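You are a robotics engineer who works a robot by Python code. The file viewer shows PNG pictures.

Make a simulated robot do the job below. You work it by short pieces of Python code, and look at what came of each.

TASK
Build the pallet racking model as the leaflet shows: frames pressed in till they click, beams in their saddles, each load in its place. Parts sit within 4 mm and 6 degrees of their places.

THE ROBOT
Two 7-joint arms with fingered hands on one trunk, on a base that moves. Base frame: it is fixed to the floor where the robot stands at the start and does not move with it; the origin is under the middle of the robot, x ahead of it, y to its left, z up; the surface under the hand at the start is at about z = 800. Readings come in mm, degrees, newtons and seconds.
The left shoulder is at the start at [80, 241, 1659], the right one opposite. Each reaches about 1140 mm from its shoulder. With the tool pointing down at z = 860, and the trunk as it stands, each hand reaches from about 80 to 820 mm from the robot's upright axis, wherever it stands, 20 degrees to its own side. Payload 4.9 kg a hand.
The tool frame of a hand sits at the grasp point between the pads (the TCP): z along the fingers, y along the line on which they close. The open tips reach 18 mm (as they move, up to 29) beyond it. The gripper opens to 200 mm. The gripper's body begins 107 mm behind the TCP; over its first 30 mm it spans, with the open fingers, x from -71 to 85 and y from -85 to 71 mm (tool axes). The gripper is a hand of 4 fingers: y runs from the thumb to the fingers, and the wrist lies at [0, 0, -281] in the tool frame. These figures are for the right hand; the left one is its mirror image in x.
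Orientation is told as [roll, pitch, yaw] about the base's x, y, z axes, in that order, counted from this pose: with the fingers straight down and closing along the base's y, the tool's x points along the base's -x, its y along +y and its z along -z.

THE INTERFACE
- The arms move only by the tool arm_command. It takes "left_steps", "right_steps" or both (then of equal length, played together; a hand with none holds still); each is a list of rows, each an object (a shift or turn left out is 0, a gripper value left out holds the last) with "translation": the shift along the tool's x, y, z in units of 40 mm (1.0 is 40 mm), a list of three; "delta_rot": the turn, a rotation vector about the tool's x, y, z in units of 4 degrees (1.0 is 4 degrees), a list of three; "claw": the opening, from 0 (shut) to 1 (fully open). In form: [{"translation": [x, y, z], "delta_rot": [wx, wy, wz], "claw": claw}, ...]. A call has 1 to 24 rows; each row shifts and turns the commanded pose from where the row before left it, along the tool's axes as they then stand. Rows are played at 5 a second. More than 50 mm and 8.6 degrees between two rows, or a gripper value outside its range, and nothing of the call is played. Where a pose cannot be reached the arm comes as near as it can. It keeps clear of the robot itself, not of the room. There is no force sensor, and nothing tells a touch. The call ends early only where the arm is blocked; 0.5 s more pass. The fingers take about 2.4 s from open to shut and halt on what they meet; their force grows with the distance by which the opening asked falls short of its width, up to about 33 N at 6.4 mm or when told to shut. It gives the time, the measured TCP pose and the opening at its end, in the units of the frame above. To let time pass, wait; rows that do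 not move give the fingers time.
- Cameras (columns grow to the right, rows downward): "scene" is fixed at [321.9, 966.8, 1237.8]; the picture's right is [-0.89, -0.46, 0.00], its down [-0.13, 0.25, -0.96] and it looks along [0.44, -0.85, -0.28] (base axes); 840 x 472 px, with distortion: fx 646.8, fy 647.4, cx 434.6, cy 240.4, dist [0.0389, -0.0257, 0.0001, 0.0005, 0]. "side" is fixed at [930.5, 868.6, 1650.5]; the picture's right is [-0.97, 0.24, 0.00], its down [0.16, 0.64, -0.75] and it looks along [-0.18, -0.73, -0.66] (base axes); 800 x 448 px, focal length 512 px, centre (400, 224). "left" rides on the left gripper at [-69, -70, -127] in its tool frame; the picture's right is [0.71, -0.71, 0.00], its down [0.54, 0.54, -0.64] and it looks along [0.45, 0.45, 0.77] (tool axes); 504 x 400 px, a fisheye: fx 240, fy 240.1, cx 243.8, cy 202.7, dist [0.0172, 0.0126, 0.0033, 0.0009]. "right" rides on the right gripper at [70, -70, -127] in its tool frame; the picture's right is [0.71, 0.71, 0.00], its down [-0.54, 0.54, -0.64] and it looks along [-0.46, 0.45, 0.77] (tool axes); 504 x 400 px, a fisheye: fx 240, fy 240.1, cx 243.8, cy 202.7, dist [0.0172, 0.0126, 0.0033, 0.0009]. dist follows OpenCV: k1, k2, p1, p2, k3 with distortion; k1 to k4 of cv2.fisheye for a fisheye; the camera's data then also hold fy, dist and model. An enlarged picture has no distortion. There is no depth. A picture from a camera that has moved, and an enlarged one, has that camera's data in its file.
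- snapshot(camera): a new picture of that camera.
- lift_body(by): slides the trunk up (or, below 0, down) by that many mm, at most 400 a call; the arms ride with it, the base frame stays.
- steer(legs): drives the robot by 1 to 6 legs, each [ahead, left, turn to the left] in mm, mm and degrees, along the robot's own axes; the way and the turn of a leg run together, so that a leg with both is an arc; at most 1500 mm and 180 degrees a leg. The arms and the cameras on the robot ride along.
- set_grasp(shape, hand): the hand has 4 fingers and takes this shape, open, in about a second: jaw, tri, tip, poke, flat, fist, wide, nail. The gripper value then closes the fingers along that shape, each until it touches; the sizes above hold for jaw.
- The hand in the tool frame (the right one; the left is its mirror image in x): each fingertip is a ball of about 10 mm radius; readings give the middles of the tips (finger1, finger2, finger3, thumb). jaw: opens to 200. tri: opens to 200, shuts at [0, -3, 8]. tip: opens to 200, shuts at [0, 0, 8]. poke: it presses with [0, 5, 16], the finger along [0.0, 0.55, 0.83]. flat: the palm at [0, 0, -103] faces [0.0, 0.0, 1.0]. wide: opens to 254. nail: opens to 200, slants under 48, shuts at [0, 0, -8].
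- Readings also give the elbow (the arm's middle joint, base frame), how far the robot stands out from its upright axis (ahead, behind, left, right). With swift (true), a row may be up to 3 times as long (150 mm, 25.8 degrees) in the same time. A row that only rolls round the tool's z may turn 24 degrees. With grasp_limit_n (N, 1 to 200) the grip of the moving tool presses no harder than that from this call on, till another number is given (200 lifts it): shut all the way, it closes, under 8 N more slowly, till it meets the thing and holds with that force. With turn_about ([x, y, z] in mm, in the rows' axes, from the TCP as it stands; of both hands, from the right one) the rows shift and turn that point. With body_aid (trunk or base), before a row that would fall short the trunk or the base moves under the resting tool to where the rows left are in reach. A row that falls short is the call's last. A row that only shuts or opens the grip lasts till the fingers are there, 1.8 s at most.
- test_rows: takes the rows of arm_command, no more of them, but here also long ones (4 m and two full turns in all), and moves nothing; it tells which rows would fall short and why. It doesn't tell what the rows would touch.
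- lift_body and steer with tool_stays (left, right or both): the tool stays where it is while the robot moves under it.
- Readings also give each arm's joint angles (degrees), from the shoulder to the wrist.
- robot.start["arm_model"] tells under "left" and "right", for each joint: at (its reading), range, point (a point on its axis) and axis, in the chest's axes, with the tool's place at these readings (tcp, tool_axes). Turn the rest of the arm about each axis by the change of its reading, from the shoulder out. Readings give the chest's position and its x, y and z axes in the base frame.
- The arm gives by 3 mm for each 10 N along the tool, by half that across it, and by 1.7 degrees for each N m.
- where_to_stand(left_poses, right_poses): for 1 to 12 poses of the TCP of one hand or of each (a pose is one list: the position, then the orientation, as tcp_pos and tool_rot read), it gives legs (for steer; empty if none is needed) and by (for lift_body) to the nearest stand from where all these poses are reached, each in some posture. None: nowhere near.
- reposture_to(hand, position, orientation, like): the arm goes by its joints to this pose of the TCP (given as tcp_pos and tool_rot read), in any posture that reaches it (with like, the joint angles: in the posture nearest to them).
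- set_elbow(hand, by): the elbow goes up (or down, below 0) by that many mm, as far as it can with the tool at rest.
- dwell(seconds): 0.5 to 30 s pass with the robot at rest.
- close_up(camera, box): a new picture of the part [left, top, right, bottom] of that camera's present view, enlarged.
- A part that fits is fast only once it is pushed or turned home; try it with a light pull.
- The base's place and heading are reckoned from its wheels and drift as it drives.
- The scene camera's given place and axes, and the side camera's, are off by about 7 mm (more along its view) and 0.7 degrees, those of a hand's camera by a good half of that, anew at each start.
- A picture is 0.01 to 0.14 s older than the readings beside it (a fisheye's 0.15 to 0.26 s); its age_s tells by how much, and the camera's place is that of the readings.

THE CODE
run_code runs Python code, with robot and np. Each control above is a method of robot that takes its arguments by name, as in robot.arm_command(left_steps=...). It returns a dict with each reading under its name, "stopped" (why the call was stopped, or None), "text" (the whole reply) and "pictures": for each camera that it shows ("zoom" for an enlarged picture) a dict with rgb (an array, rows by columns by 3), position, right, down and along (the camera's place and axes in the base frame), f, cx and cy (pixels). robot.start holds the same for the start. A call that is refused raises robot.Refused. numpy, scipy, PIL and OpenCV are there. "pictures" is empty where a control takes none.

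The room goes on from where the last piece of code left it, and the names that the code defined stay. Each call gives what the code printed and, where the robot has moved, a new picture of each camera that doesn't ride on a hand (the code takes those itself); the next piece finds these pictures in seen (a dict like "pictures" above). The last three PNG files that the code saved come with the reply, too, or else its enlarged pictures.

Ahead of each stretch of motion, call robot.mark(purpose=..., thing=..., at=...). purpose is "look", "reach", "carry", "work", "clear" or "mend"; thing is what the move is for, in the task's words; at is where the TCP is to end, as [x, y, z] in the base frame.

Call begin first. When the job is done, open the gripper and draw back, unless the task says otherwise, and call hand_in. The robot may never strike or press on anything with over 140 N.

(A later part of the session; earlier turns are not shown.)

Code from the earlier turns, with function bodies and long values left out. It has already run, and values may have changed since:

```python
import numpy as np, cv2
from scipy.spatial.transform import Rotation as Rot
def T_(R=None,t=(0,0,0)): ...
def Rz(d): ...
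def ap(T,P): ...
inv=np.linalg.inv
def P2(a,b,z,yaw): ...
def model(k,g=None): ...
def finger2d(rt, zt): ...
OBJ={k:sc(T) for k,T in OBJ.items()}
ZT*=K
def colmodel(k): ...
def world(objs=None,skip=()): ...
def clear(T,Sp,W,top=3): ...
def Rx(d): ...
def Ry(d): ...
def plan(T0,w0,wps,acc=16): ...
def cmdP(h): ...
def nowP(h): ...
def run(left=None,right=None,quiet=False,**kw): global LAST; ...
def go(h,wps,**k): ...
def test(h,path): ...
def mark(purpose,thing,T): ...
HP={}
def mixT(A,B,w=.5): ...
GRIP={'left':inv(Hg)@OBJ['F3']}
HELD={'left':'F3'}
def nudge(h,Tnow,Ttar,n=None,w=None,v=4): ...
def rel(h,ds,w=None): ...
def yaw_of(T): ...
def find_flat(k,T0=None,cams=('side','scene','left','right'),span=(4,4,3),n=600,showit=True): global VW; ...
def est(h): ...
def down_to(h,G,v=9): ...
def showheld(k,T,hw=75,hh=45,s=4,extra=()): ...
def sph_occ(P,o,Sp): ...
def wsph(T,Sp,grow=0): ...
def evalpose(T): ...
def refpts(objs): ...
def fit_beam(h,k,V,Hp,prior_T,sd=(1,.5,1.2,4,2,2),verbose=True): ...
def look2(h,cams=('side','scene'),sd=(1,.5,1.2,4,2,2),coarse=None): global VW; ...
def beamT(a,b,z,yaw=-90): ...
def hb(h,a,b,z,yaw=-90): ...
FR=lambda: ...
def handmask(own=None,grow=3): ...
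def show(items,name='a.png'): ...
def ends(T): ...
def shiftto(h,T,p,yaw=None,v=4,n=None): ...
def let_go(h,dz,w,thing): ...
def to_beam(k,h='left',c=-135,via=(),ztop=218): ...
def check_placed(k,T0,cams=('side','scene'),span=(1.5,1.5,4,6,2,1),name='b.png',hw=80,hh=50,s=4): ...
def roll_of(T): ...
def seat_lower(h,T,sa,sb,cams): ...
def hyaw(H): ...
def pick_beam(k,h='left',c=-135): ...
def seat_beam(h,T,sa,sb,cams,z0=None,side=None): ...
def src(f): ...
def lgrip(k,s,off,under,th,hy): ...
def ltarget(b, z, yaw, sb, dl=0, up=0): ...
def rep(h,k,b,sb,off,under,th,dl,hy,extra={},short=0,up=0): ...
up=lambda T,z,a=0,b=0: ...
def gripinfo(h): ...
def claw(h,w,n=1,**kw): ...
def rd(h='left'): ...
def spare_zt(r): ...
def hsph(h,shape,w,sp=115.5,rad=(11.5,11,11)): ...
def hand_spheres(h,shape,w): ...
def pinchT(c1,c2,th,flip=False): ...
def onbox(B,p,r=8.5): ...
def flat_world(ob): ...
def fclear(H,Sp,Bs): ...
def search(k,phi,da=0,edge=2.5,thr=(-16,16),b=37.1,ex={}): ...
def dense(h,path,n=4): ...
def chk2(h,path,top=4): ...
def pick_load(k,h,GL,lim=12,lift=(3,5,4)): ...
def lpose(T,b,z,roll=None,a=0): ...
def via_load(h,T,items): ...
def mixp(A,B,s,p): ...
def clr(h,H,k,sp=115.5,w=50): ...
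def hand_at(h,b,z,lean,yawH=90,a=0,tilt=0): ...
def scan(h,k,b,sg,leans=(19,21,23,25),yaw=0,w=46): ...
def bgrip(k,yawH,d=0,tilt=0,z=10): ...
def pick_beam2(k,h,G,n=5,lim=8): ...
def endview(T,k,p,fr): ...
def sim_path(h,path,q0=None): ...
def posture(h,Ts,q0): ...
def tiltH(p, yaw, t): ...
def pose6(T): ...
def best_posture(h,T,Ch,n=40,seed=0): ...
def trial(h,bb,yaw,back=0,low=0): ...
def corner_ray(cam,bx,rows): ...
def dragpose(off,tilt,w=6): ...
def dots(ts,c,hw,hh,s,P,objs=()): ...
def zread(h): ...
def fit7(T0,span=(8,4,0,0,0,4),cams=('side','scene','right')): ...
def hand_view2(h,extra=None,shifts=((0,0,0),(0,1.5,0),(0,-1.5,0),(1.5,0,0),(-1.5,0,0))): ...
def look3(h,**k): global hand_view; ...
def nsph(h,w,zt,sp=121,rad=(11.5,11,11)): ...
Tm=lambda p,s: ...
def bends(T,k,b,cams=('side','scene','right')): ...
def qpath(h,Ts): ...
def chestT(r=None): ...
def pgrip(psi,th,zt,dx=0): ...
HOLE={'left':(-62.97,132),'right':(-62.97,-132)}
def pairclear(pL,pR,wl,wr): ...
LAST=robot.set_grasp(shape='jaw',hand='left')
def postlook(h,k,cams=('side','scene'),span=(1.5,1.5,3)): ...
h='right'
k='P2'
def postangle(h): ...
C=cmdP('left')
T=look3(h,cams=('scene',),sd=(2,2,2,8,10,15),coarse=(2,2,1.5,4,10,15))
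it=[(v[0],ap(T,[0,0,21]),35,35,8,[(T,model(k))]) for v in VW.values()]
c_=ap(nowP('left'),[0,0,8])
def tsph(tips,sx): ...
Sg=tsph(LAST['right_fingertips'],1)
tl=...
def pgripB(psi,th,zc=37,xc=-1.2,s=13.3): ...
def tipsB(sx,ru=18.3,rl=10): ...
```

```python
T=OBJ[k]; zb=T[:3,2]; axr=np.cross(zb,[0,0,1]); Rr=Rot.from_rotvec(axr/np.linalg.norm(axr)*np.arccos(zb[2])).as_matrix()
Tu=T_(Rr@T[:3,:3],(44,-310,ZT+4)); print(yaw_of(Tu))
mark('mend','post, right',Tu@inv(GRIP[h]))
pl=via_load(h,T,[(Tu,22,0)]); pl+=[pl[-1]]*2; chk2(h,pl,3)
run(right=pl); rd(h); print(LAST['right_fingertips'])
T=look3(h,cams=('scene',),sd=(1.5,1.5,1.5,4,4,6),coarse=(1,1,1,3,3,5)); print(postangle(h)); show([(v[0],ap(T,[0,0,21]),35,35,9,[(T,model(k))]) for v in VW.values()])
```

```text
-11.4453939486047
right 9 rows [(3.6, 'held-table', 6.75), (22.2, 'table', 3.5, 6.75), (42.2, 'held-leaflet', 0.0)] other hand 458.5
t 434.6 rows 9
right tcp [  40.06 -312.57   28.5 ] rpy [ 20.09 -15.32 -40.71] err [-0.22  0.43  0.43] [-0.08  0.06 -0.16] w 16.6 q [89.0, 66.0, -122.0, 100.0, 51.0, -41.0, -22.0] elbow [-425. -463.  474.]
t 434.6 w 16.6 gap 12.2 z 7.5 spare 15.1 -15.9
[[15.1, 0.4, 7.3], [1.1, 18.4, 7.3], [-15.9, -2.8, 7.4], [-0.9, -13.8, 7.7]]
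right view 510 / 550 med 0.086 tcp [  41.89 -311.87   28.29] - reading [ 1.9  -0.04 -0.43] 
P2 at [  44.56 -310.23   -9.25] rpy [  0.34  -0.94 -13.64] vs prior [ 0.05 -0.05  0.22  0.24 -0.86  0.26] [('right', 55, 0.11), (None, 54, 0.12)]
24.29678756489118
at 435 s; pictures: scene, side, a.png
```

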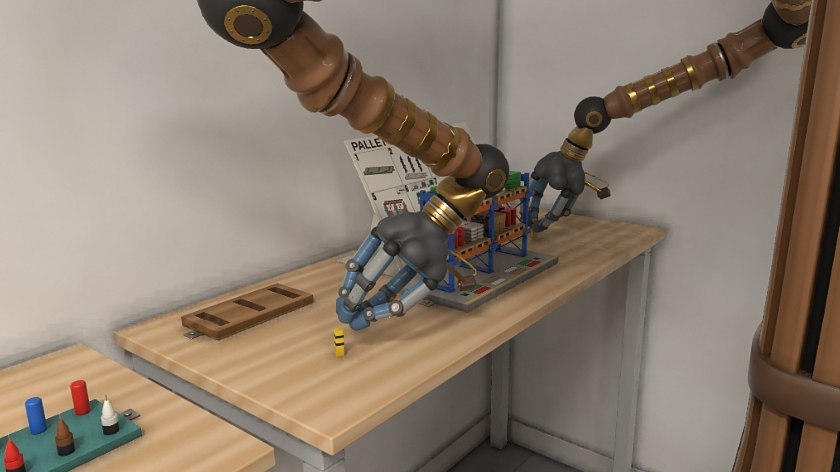

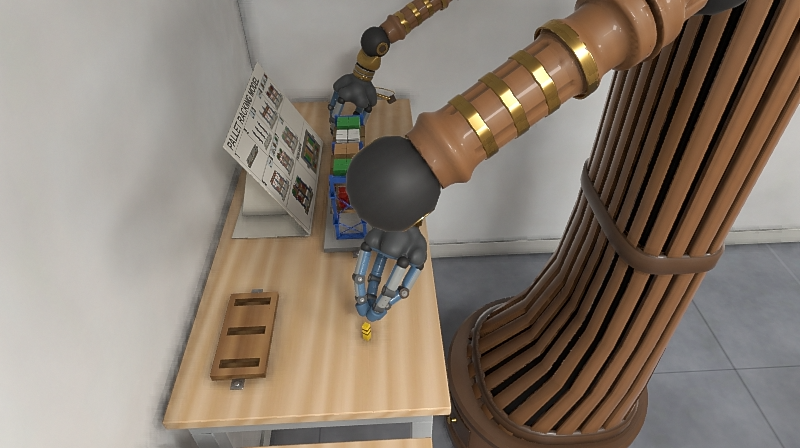

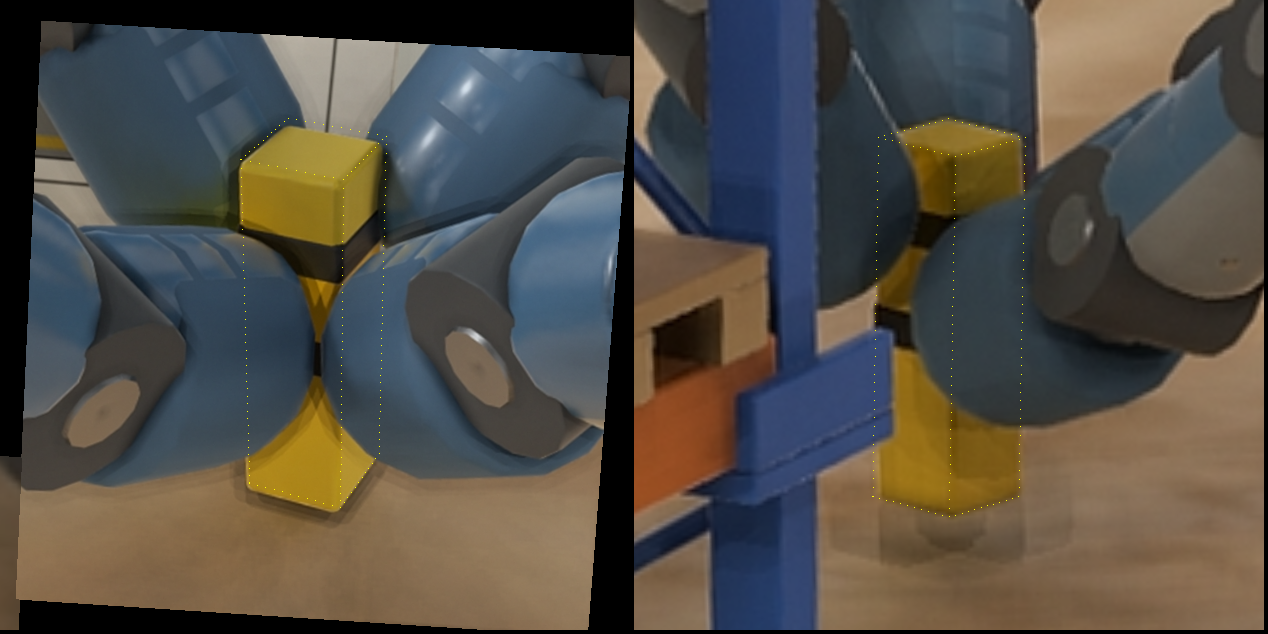

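```python
pl=rel(h,[(0,0,-2.4),(0,0,-2.0),(0,0,0)]); C=pl[-1][0]; run(right=pl,quiet=True)
run(right=[(C,21),(C,26),(C,32),(C,40),(C,40)],quiet=True); HELD[h]=None; rd(h)
OBJ[k]=P2(44.6,-310.2,ZT,-13.6); T=postlook(h,k,('scene',),span=(2.5,2.5,8)); Hn=HP.get(h,est(h)); print(np.round((inv(T)@Hn)[:3,3],2))
```

```text
t 438.3 w 39.9 gap 40.3 z 7.6 spare 29.3 -29.8
right view 494 / 527 med 0.092 tcp [  41.58 -311.67   23.89] - reading [ 0.09  0.76 -0.78] 
P2 at [  45.59 -313.15  -13.77] rpy [  0.     0.   -27.36] moved [-0.26 -0.04  0.91] [(57, 0.25), (78, 0.06)]
  shift [ 0.99 -2.95  0.  ] -13.76
[-4.24 -0.52 37.66]
at 438 s; pictures: scene, side, a.png
```

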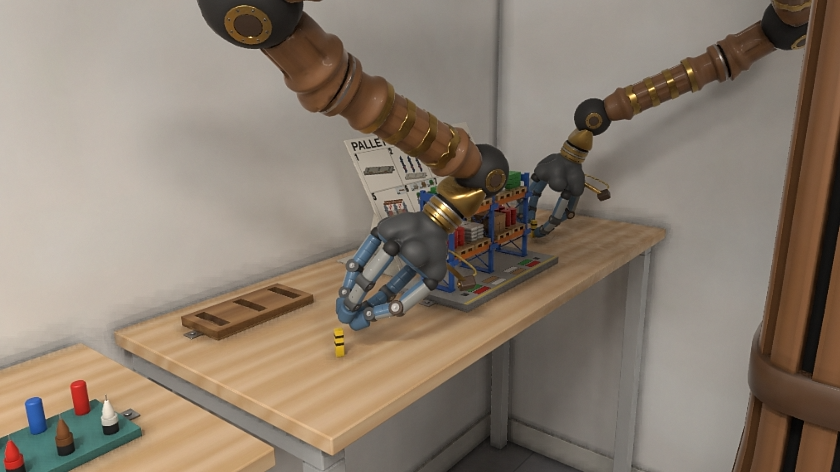

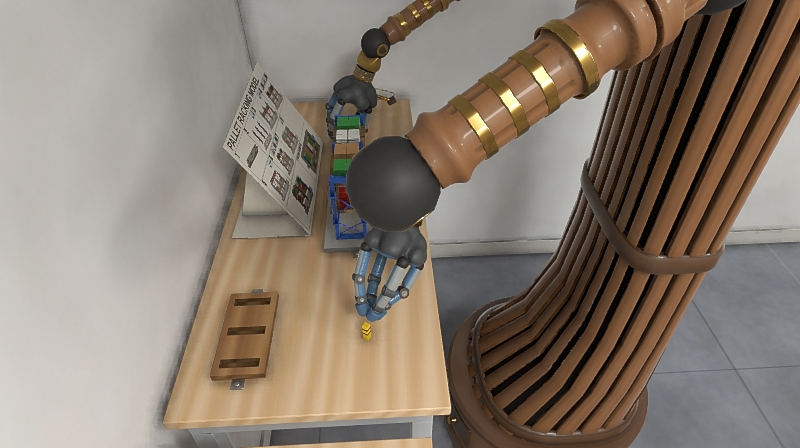

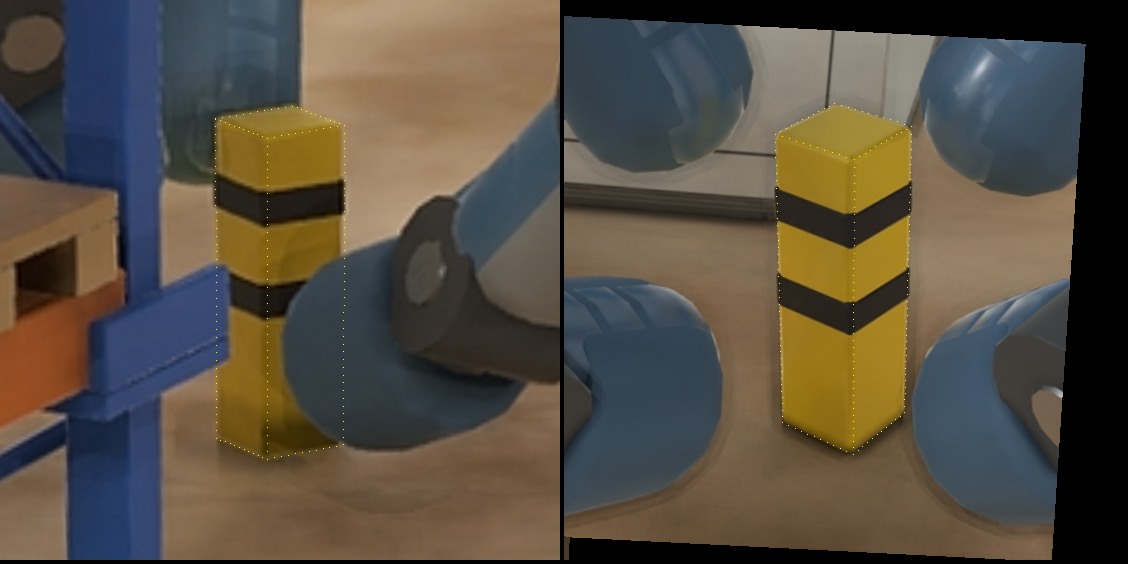

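```python
gB=pgripB(-45,28); E=mixT(est(h),HP[h],.6); D=inv(E)@cmdP(h)
G1_=OBJ[k]@pgripB(-45,28,xc=7)@D; Gc=OBJ[k]@gB@D
pl=go(h,[(G1_,40,36,6),(Gc,36,5,0)]); pl+=[pl[-1]]*2; chk2(h,pl,3); test(h,pl)
run(right=pl); rd(h)
T=postlook(h,k,('scene',),span=(1,1,3)); Hn=HP.get(h,est(h)); print(np.round((inv(T)@Hn)[:3,3],2),np.round((inv(T)@est(h))[:3,3],2),np.round(gB[:3,3],2))
```

```text
right 11 rows [(3.5, 'P2', 1.5, 8.5), (11.2, 'table', 3.5, 0.0), (35.6, 'leaflet', 1.5, 6.5)] other hand 370.7
every row is in reach
right fingertips at the last pose, as now bent (base frame): [[793.0, -449.0, 821.0], [823.0, -472.0, 841.0], [796.0, -505.0, 841.0], [767.0, -482.0, 821.0]]
t 440.6 rows 11
right tcp [  30.12 -305.18   25.4 ] rpy [ 20.61 -19.32 -76.02] err [0.98 0.56 1.67] [-0.05  0.15 -0.04] w 36.3 q [96.0, 48.0, -117.0, 106.0, 18.0, -66.0, 14.0] elbow [-469. -383.  368.]
t 440.6 w 36.3 gap 36.3 z 8.1 spare 27.7 -27.6
right view 83 / 125 med 0.044 tcp [  31.1  -304.44   24.65] - reading [ 1.24  0.52 -0.1 ] 
P2 at [  45.24 -312.35  -13.77] rpy [  0.     0.   -30.25] moved [ 0.25 -0.16 -0.32] [(86, 0.15)]
  shift [-0.35  0.81  0.  ] -2.89
[-16.2   -0.29  38.42] [-16.64  -1.01  38.29] [-16.7    0.    37.82]
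at 441 s; pictures: scene, side, a.png
```

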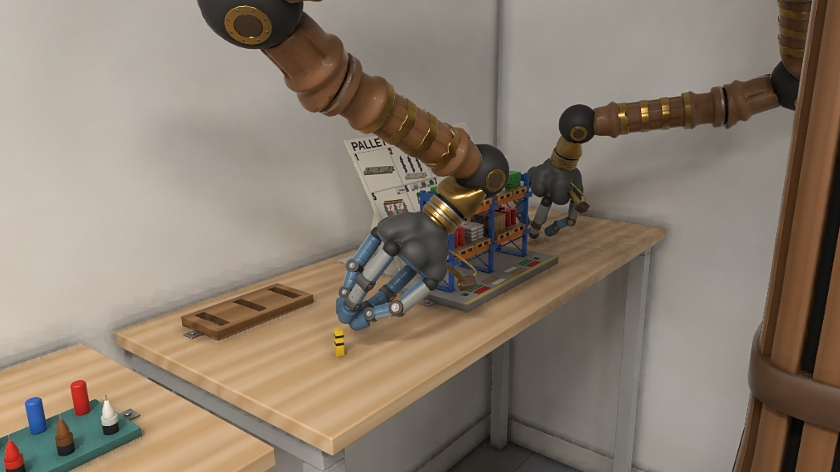

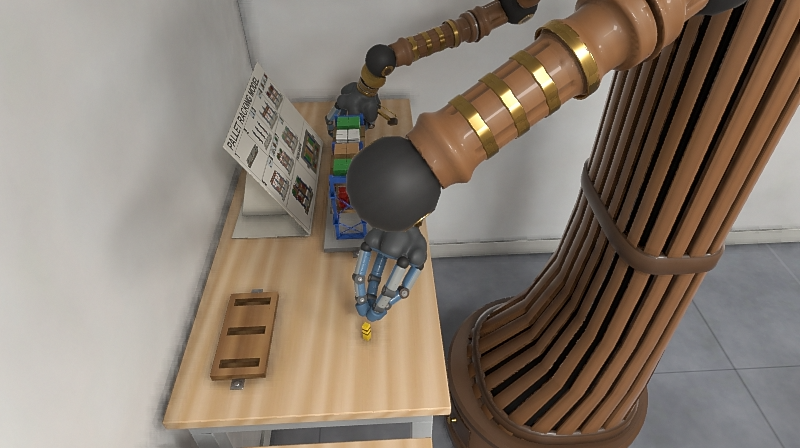

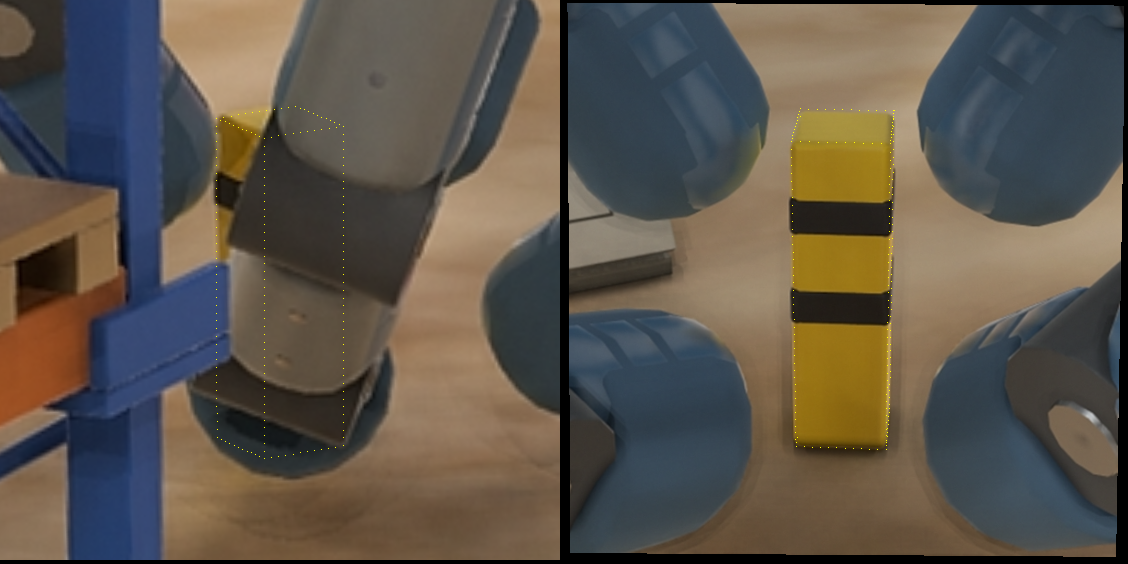

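```python
C=cmdP(h); run(right=[(C,0),(C,0),(C,0),(C,0)],grasp_limit_n=4,quiet=True); rd(h); print(LAST['right_fingertips'])
HELD[h]=k; GRIP[h]=inv(Hn)@OBJ[k]
def heldpost(h,cams=(),sd=(1.5,1.5,1.5,4,6,6),coarse=(1.5,1.5,1,3,5,5),s=8):
    k=HELD[h]; T=look3(h,cams=cams,sd=sd,coarse=coarse); print('angle',round(postangle(h),1)); show([(v[0],ap(T,[0,0,19]),35,35,s,[(T,model(k))]) for v in VW.values()]); return T
T=heldpost(h,('scene',))
```

```text
t 443.0 w 2.3 gap 2.7 z 8.2 spare 11.7 -17.0
[[11.7, 3.3, 9.4], [2.2, 16.3, 8.3], [-17.0, -2.3, 7.1], [0.1, -6.4, 8.2]]
right view 108 / 125 med 0.064 tcp [  30.72 -304.35   24.81] - reading [ 0.77  0.5  -0.11] 
P2 at [  41.66 -310.23  -13.52] rpy [ -2.85   2.96 -31.87] vs prior [-0.29 -0.23  0.13  1.53  1.    0.47] [('right', 20, 0.11), (None, 34, 0.14)]
angle 30.9
at 443 s; pictures: scene, side, a.png
```

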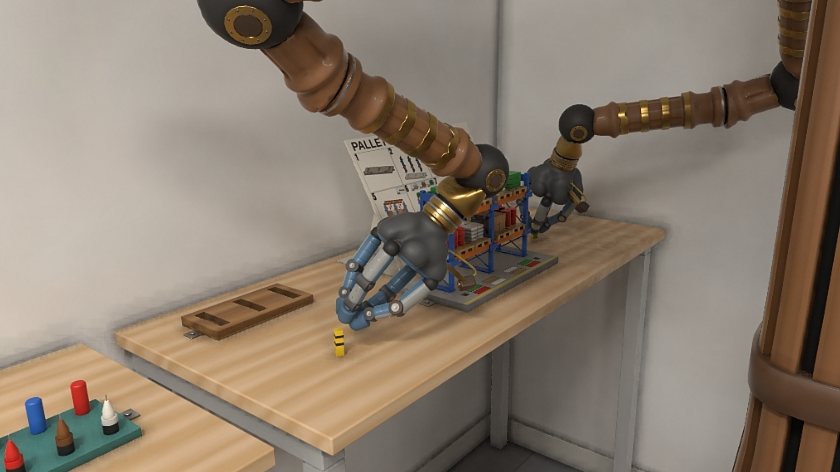

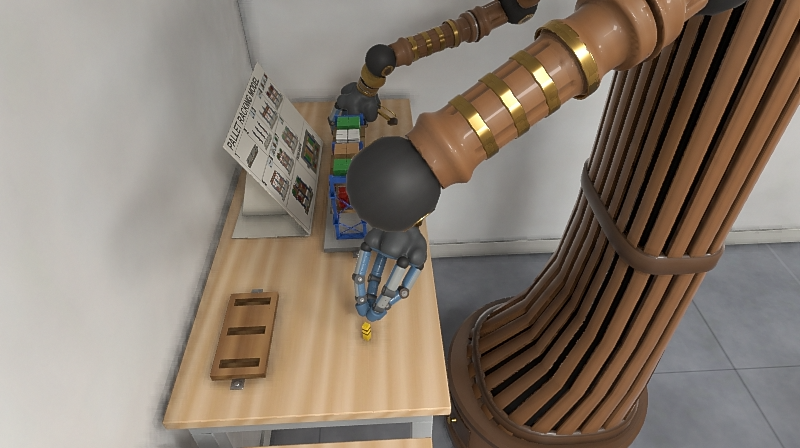

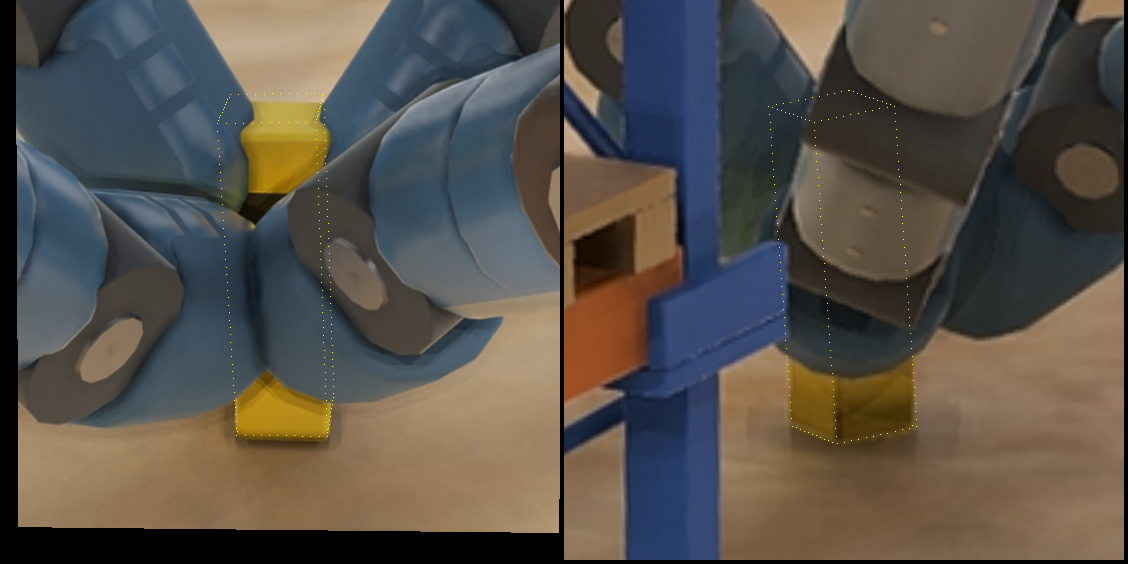

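```python
OBJ[k]=P2(42.3,-310.8,ZT,-29); GRIP[h]=inv(HP[h])@OBJ[k]
mark('carry','post, right',P2(*HOLE['right'],-8,0)@inv(GRIP[h]))
run(right=rel(h,[(0,0,3),(-1,0,6),(-3,0,9),(-4,0,10),(0,0,0),(0,0,0)])); rd(h); print(LAST['right_fingertips'])
T=heldpost(h,('scene',))
```

```text
t 444.3 rows 6
right tcp [  21.19 -304.82   52.79] rpy [ 20.61 -19.12 -75.91] err [0.05 0.92 1.07] [-0.09  0.37 -0.06] w 2.3 q [98.0, 50.0, -117.0, 111.0, 20.0, -68.0, 14.0] elbow [-483. -390.  373.]
t 444.3 w 2.3 gap 2.7 z 8.2 spare 11.7 -17.0
[[11.7, 3.3, 9.4], [2.2, 16.3, 8.3], [-17.0, -2.3, 7.1], [0.1, -6.4, 8.2]]
right view 175 / 206 med 0.085 tcp [  22.85 -304.68   52.77] - reading [ 1.77 -0.38 -0.37] 
P2 at [  33.12 -311.41   14.14] rpy [ -5.38  -0.91 -31.56] vs prior [-0.09 -0.41 -0.19  0.53 -0.43  0.96] [('right', 23, 0.28), (None, 33, 0.16)]
angle 27.8
at 444 s; pictures: scene, side, a.png
```

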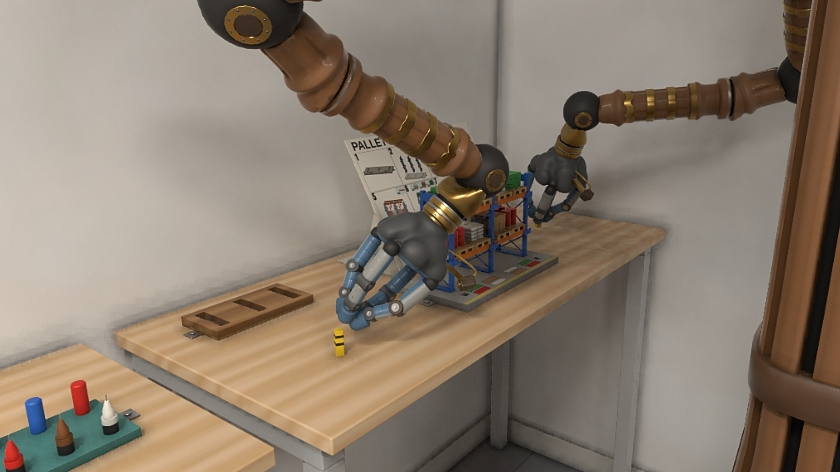

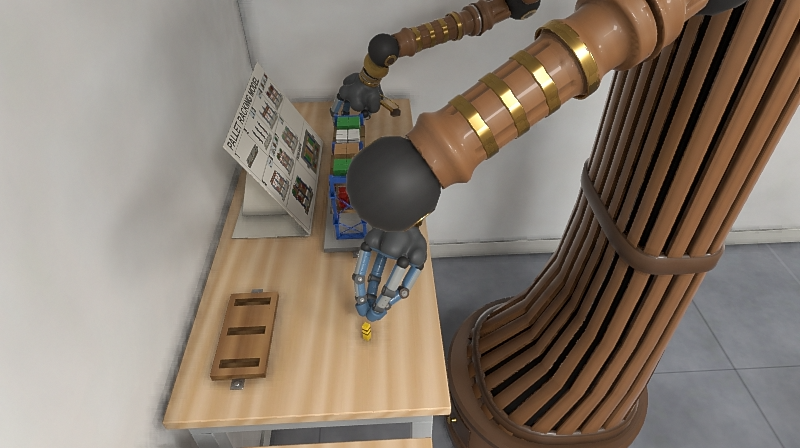

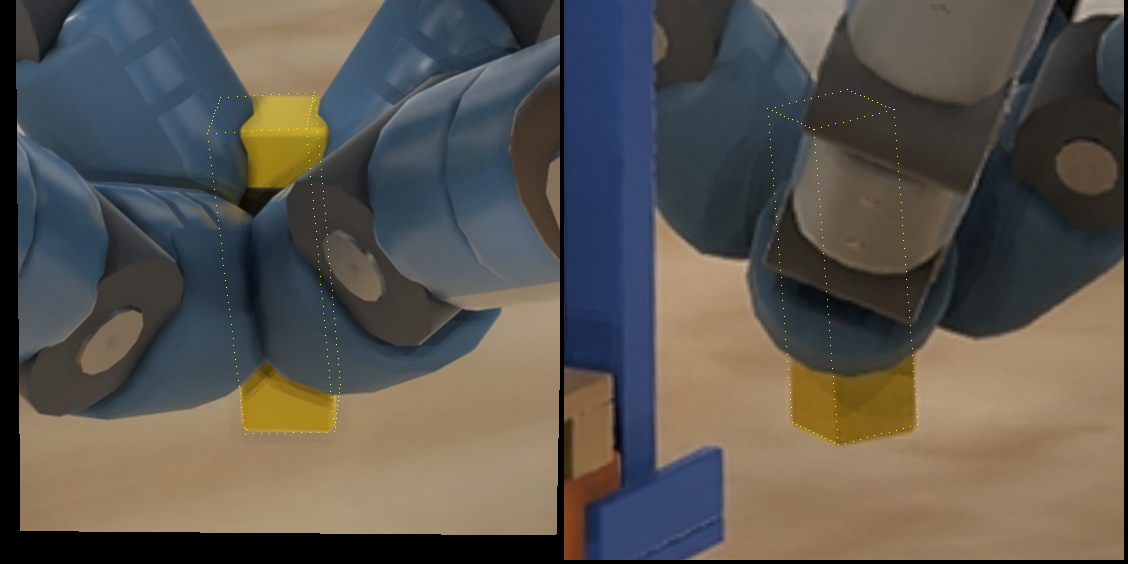

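```python
Tp=T_(Rz(-30)@Rx(-.9),T[:3,3]); GRIP[h]=inv(HP[h])@Tp
T=heldpost(h,('scene',),sd=(1,1,1,.3,2,3),coarse=None)
Th=P2(*HOLE['right'],6,0)
pl=via_load(h,T,[(mixp(T,Th,.6,(-72,-255,30)),34,60),(mixp(T,Th,1,(-68,-140,24)),24,14),(Th,10,0)]); pl+=[pl[-1]]*2
d=dense(h,pl); Sg=tsph(LAST['right_fingertips'],1); W_=world(skip=(k,)); print(len(pl),sorted([clear(x[0] if isinstance(x,tuple) else x,Sg,W_,1)[0] for x in d])[:3]); chk2(h,pl,4); test(h,pl)
```

```text
right view 177 / 206 med 0.085 tcp [  22.8  -304.67   52.76] - reading [ 1.72 -0.37 -0.37] 
P2 at [  33.5  -311.38   13.84] rpy [ -0.88  -0.45 -31.24] vs prior [ 0.13  0.24 -0.29  0.01 -0.42 -1.23] [('right', 24, 0.13), (None, 33, 0.06)]
angle 27.4
14 [(10.6, 'F3', 2.5), (10.6, 'F3', 2.5), (10.6, 'F3', 2.5)]
right 14 rows [(5.0, 'held-plate', 11.75), (12.4, 'F3', 2.0, 11.75), (14.3, 'R1', 1.0, 11.75), (16.8, 'B5', 1.0, 11.75)] other hand 262.1
every row is in reach
right fingertips at the last pose, as now bent (base frame): [[719.0, -276.0, 847.0], [734.0, -275.0, 856.0], [730.0, -301.0, 857.0], [719.0, -291.0, 849.0]]
at 444 s; pictures: scene, side, a.png
```

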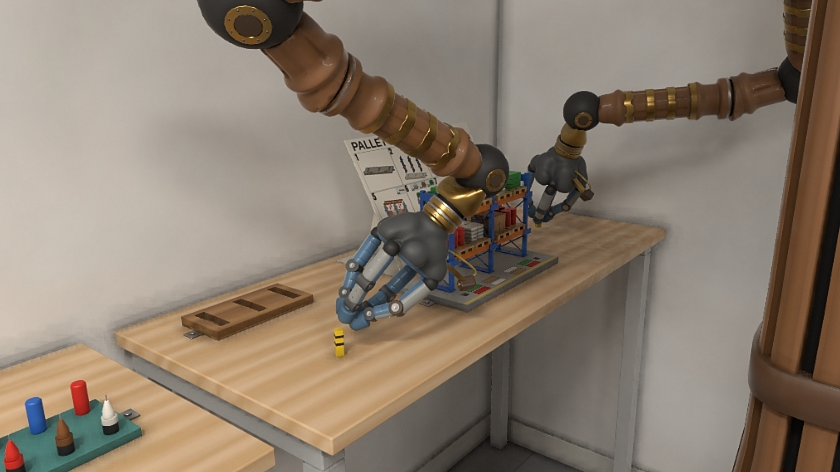

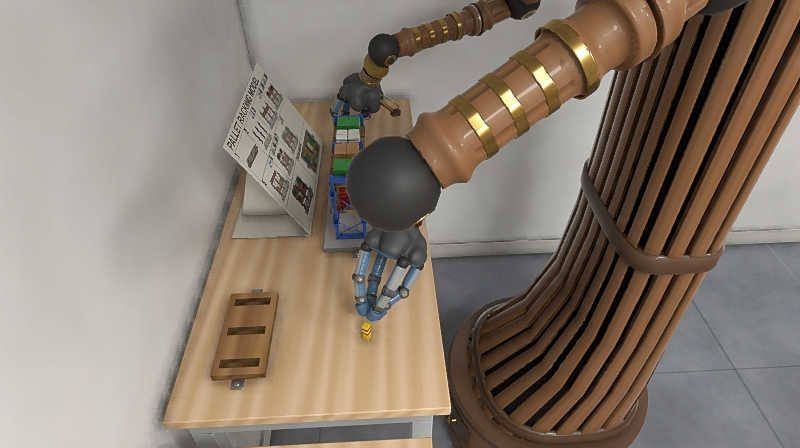

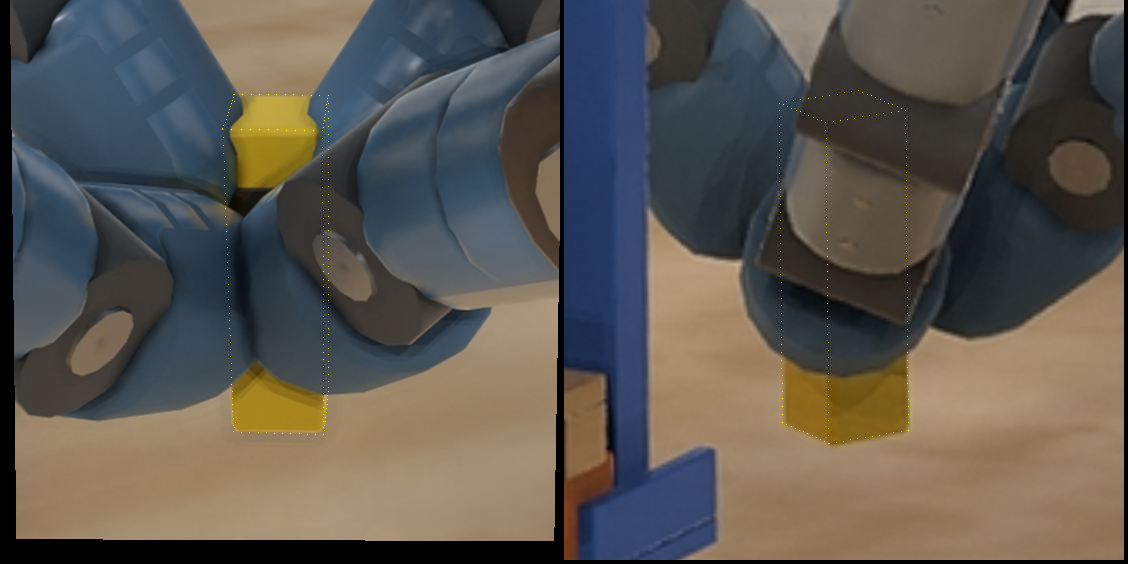

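```python
T1=find_flat('P1',cams=('side','scene'),span=(.5,.5,2),showit=False)
gBL=pgripB(-135,28); E=est('left'); D=inv(E)@cmdP('left'); Gc=OBJ['P1']@gBL@D; C=cmdP('left')
pL=plan(C,20,[(T_(t=-Gc[:3,2]*14+[0,0,8])@Gc,42,22,8),(Gc,40,5,0)]); pL=[(p,max(w,40) if i>0 else 25) for i,(p,w) in enumerate(pL)]; pL+=[pL[-1]]*2
chk2('left',pL,3); test('left',pL)
run(right=pl,left=pL); rd(h)
T=heldpost(h,('scene','side'),sd=(.5,.5,.5,.3,1,2),coarse=None)
```

```text
P1 at [-35.11 420.03 -13.77] rpy [ 0.    0.   55.44] moved [-0.08  0.11  1.62] [(84, 0.18), (83, 0.12)]
  shift [-0.    0.03  0.  ] -0.07
left 12 rows [(5.9, 'P1', 0.5, 9.5), (11.3, 'table', 3.5, 9.75), (111.1, 'plate', 5.0, 0.0)] other hand 376.5
every row is in reach
left fingertips at the last pose, as now bent (base frame): [[855.0, 229.0, 825.0], [865.0, 239.0, 833.0], [854.0, 251.0, 832.0], [845.0, 241.0, 826.0]]
t 447.2 rows 14
left tcp [-45.7  404.47  24.63] rpy [ 20.81  19.38 -75.51] err [-0.64 -0.98  1.05] [-0.11  0.14 -0.26] w 41.1 q [36.0, 71.0, -136.0, 113.0, 36.0, -85.0, 110.0] elbow [-120.  642.  503.]
right tcp [ -75.1  -132.69   46.81] rpy [ 20.99 -18.42 -44.81] err [1.06 1.47 2.86] [-0.14  0.13 -0.11] w 2.3 q [91.0, 63.0, -139.0, 125.0, 13.0, -57.0, 17.0] elbow [-453. -444.  446.]
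t 447.2 w 2.3 gap 2.7 z 8.2 spare 11.7 -17.0
right view 978 / 992 med 0.094 tcp [ -74.92 -132.46   45.92] - reading [ 0.96 -0.25  0.43] 
P2 at [ -61.6  -131.94    6.62] rpy [ 0.01 -0.89  0.27] vs prior [ 0.53  0.14 -0.29  0.01 -0.87  0.42] [('right', 23, 0.09), (None, 37, 0.12), (None, 29, 0.25)]
angle 26.6
at 447 s; pictures: scene, side, a.png
```

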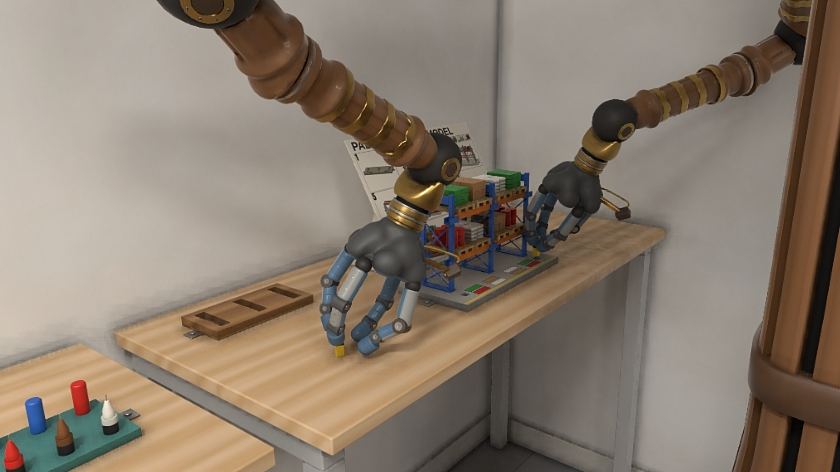

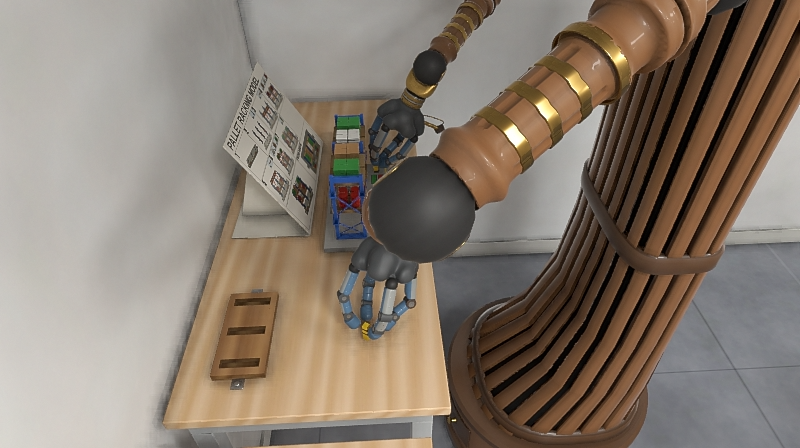

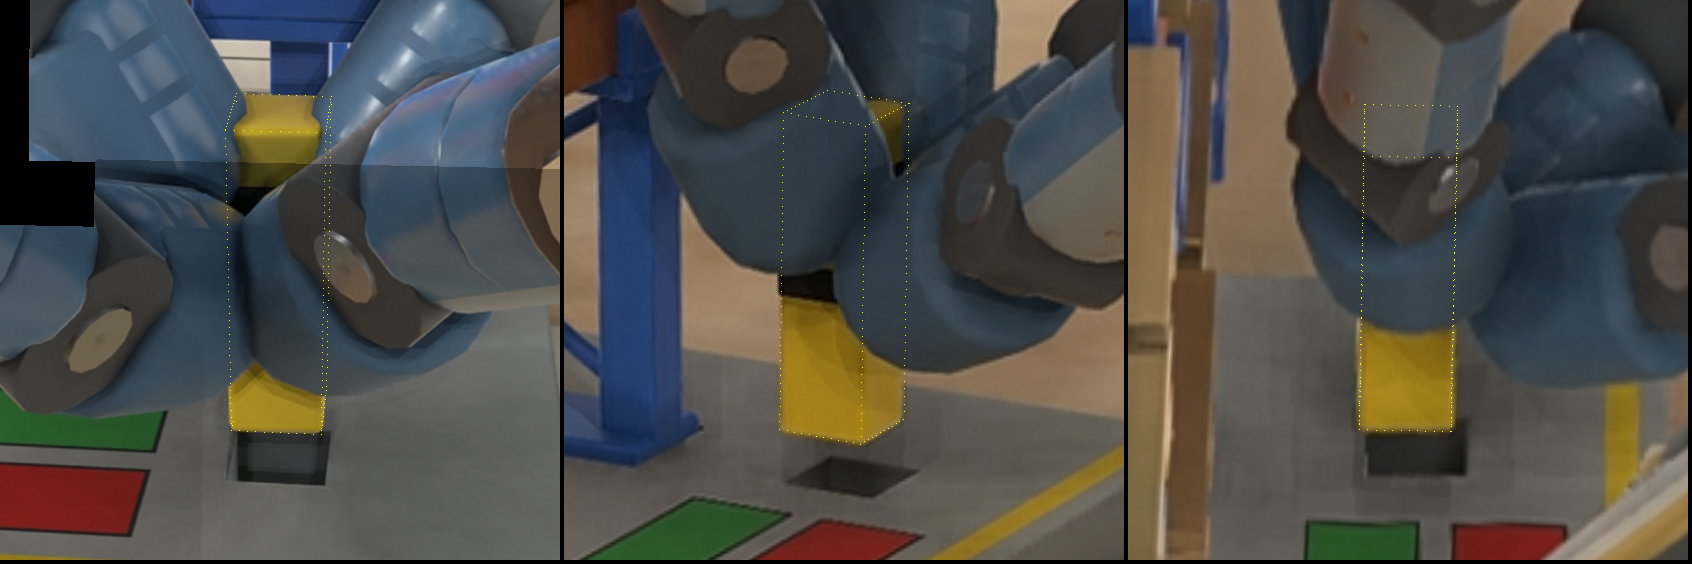

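```python
def holeview(h,T,cams=('scene','side')):
    hb_=[np.array([[-6.35,-6.35,-.01],[6.35,6.35,0]])]; Th_=P2(*HOLE[h],0,0); k=HELD.get(h) or {'left':'P1','right':'P2'}[h]
    show([(v[0],(*HOLE[h],3),13,13,22,[(T,model(k)),(Th_,hb_)]) for v in VW.values()])
print(type(model('P2')),model('P2'))
pl=nudge(h,T,P2(*HOLE['right'],1.6,0)@T_(Ry(-.4)),n=3); pl+=[pl[-1]]*2
run(right=pl,quiet=True)
T=look3(h,cams=('scene','side'),sd=(.3,.3,.3,.3,.7,1.5)); holeview(h,T)
```

```text
<class 'list'> [array([[-5.76, -5.76,  0.  ],
       [ 5.76,  5.76, 41.39]])]
right view 930 / 949 med 0.097 tcp [ -76.17 -132.87   40.54] - reading [ 1.92 -0.11  0.23] 
P2 at [ -62.63 -132.34    1.13] rpy [ 0.01 -1.08  0.49] vs prior [ 0.11  0.02 -0.11  0.   -0.19  0.27] [('right', 23, 0.07), (None, 38, 0.26), (None, 12, 0.24)]
at 448 s; pictures: scene, side, a.png
```

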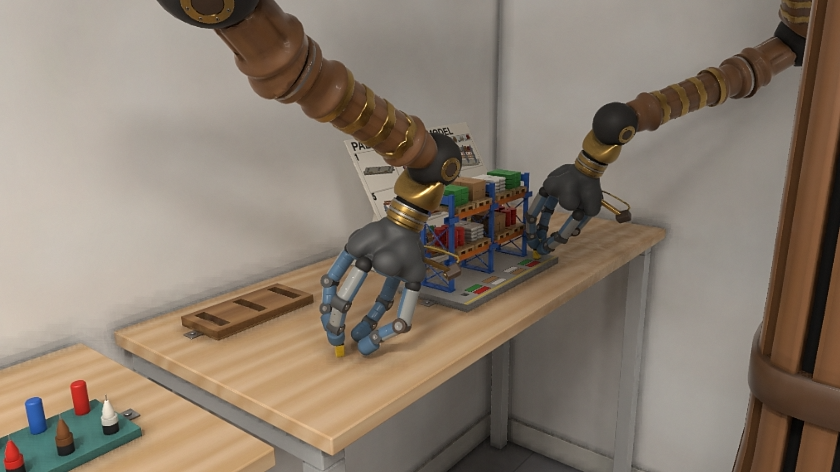

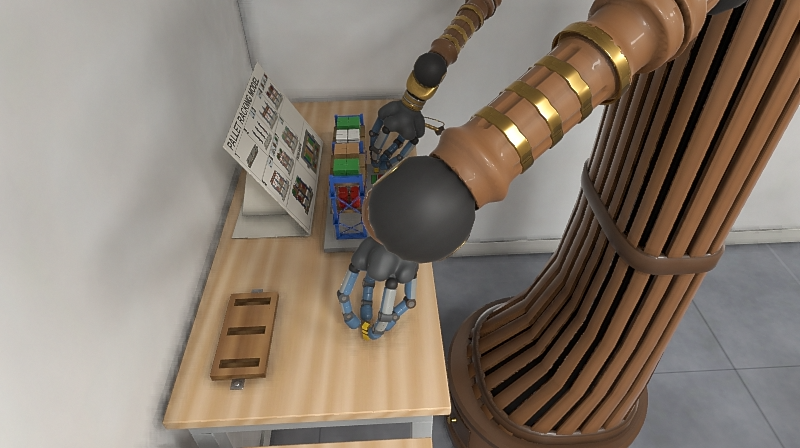

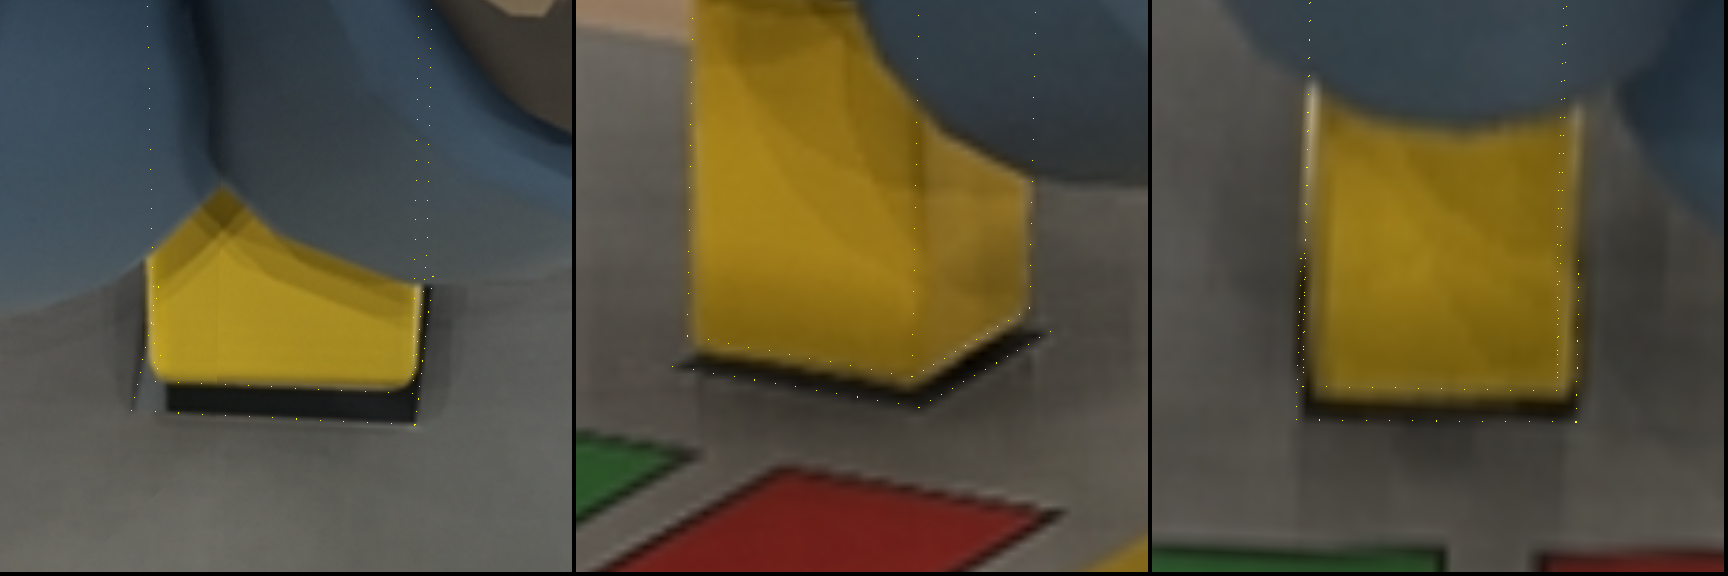

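```python
pl=rel(h,[(0,.2,-1.2),(0,.05,-1.6),(0,0,-2.2),(0,0,-2.4),(0,0,-1.6),(0,0,0),(0,0,0)]); run(right=pl); rd(h); print(LAST['right_fingertips'])
T=look3(h,cams=('scene','side'),sd=(.5,.5,1.5,1,2,2)); print(np.round(GRIP[h][:3,3],2)); show([(v[0],(*HOLE[h],15),30,30,10,[(T,model(k))]) for v in VW.values()])
```

```text
t 449.8 rows 7
right tcp [ -77.82 -132.81   32.71] rpy [ 20.99 -18.42 -44.81] err [-0.6   1.1   2.65] [-0.56 -0.14 -0.37] w 2.2 q [92.0, 62.0, -140.0, 124.0, 12.0, -56.0, 17.0] elbow [-457. -444.  438.]
t 449.8 w 2.2 gap 2.7 z 8.2 spare 11.7 -17.0
[[11.7, 3.3, 9.4], [2.2, 16.3, 8.3], [-17.0, -2.3, 7.1], [0.1, -6.4, 8.2]]
right view 893 / 900 med 0.098 tcp [ -76.11 -132.01   32.3 ] - reading [ 1.65  0.53 -0.45] 
P2 at [ -62.87 -131.55   -7.12] rpy [-0.05 -0.62  0.68] vs prior [-0.05 -0.06  0.   -0.11  0.44  0.17] [('right', 1, 0.45), (None, 11, 0.15)]
[ 3.68 -5.35 41.07]
at 450 s; pictures: scene, side, a.png
```

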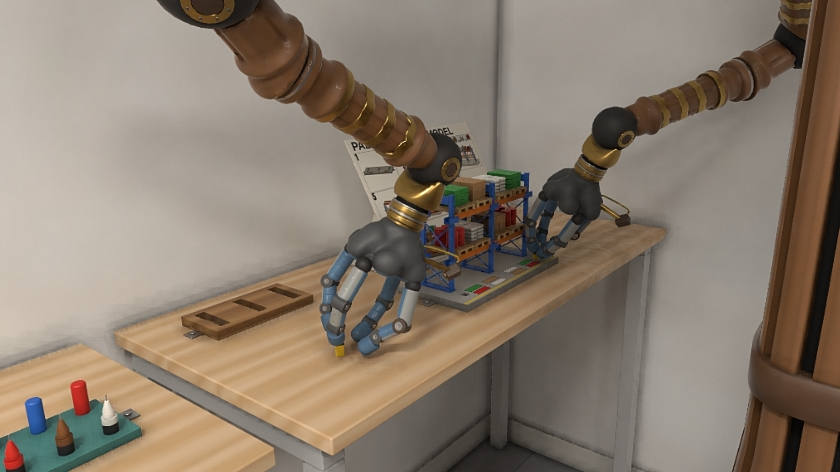

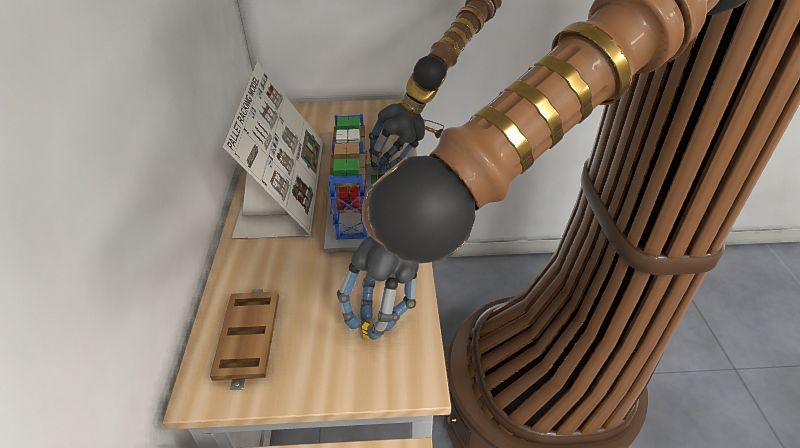

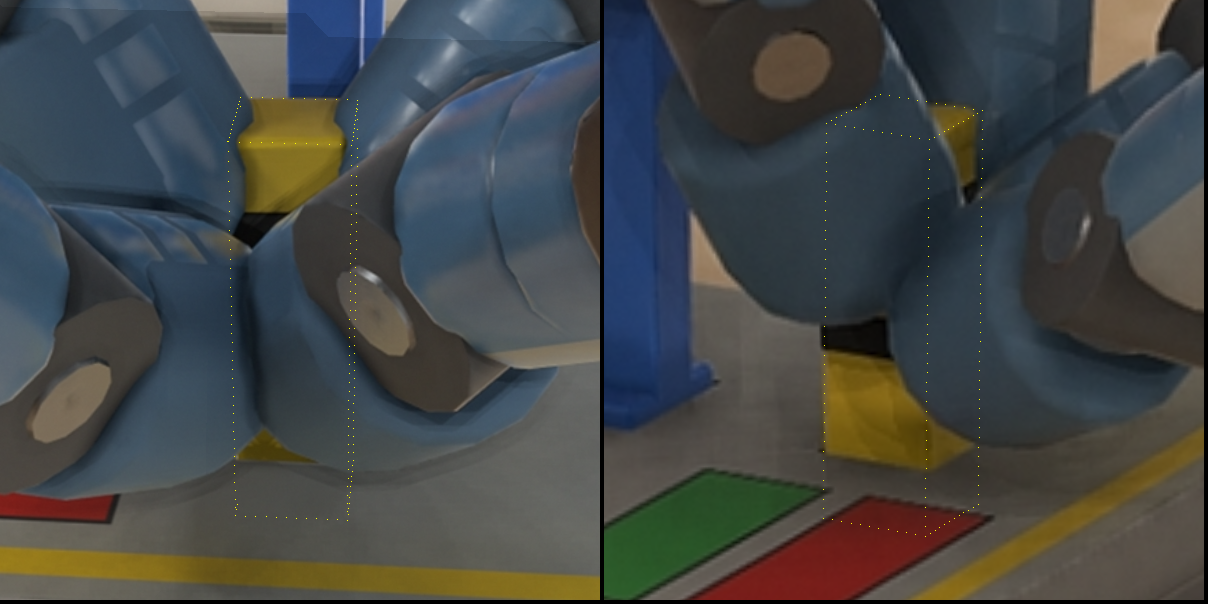

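```python
mark('work','post, right',up(cmdP(h),-4))
pl=rel(h,[(0,0,-1.5),(0,0,-1.5),(0,0,-1.2),(0,0,0),(0,0,0)]); run(right=pl); rd(h); print(LAST['right_fingertips'])
T=look3(h,cams=('scene','side'),sd=(.5,.5,1.5,1,2,2)); print(np.round(GRIP[h][:3,3],2)); show([(v[0],(*HOLE[h],15),30,30,10,[(T,model(k))]) for v in VW.values()])
```

```text
t 450.9 rows 5
right tcp [ -76.13 -132.59   29.61] rpy [ 21.09 -18.42 -44.81] err [1.09 1.31 3.75] [-0.66 -0.14 -0.37] w 2.3 q [92.0, 62.0, -140.0, 123.0, 12.0, -56.0, 17.0] elbow [-454. -442.  438.]
t 450.9 w 2.3 gap 2.7 z 8.2 spare 11.7 -17.0
[[11.7, 3.3, 9.4], [2.2, 16.3, 8.3], [-17.0, -2.3, 7.1], [0.1, -6.4, 8.2]]
right view 875 / 894 med 0.099 tcp [ -76.02 -132.49   29.05] - reading [ 0.   -0.03 -0.23] 
P2 at [ -62.74 -132.02  -10.33] rpy [-0.06 -0.62  0.77] vs prior [ 0.02  0.01 -0.   -0.01  0.11  0.08] [(None, 9, 0.13)]
[ 3.71 -5.37 41.05]
at 451 s; pictures: scene, side, a.png
```

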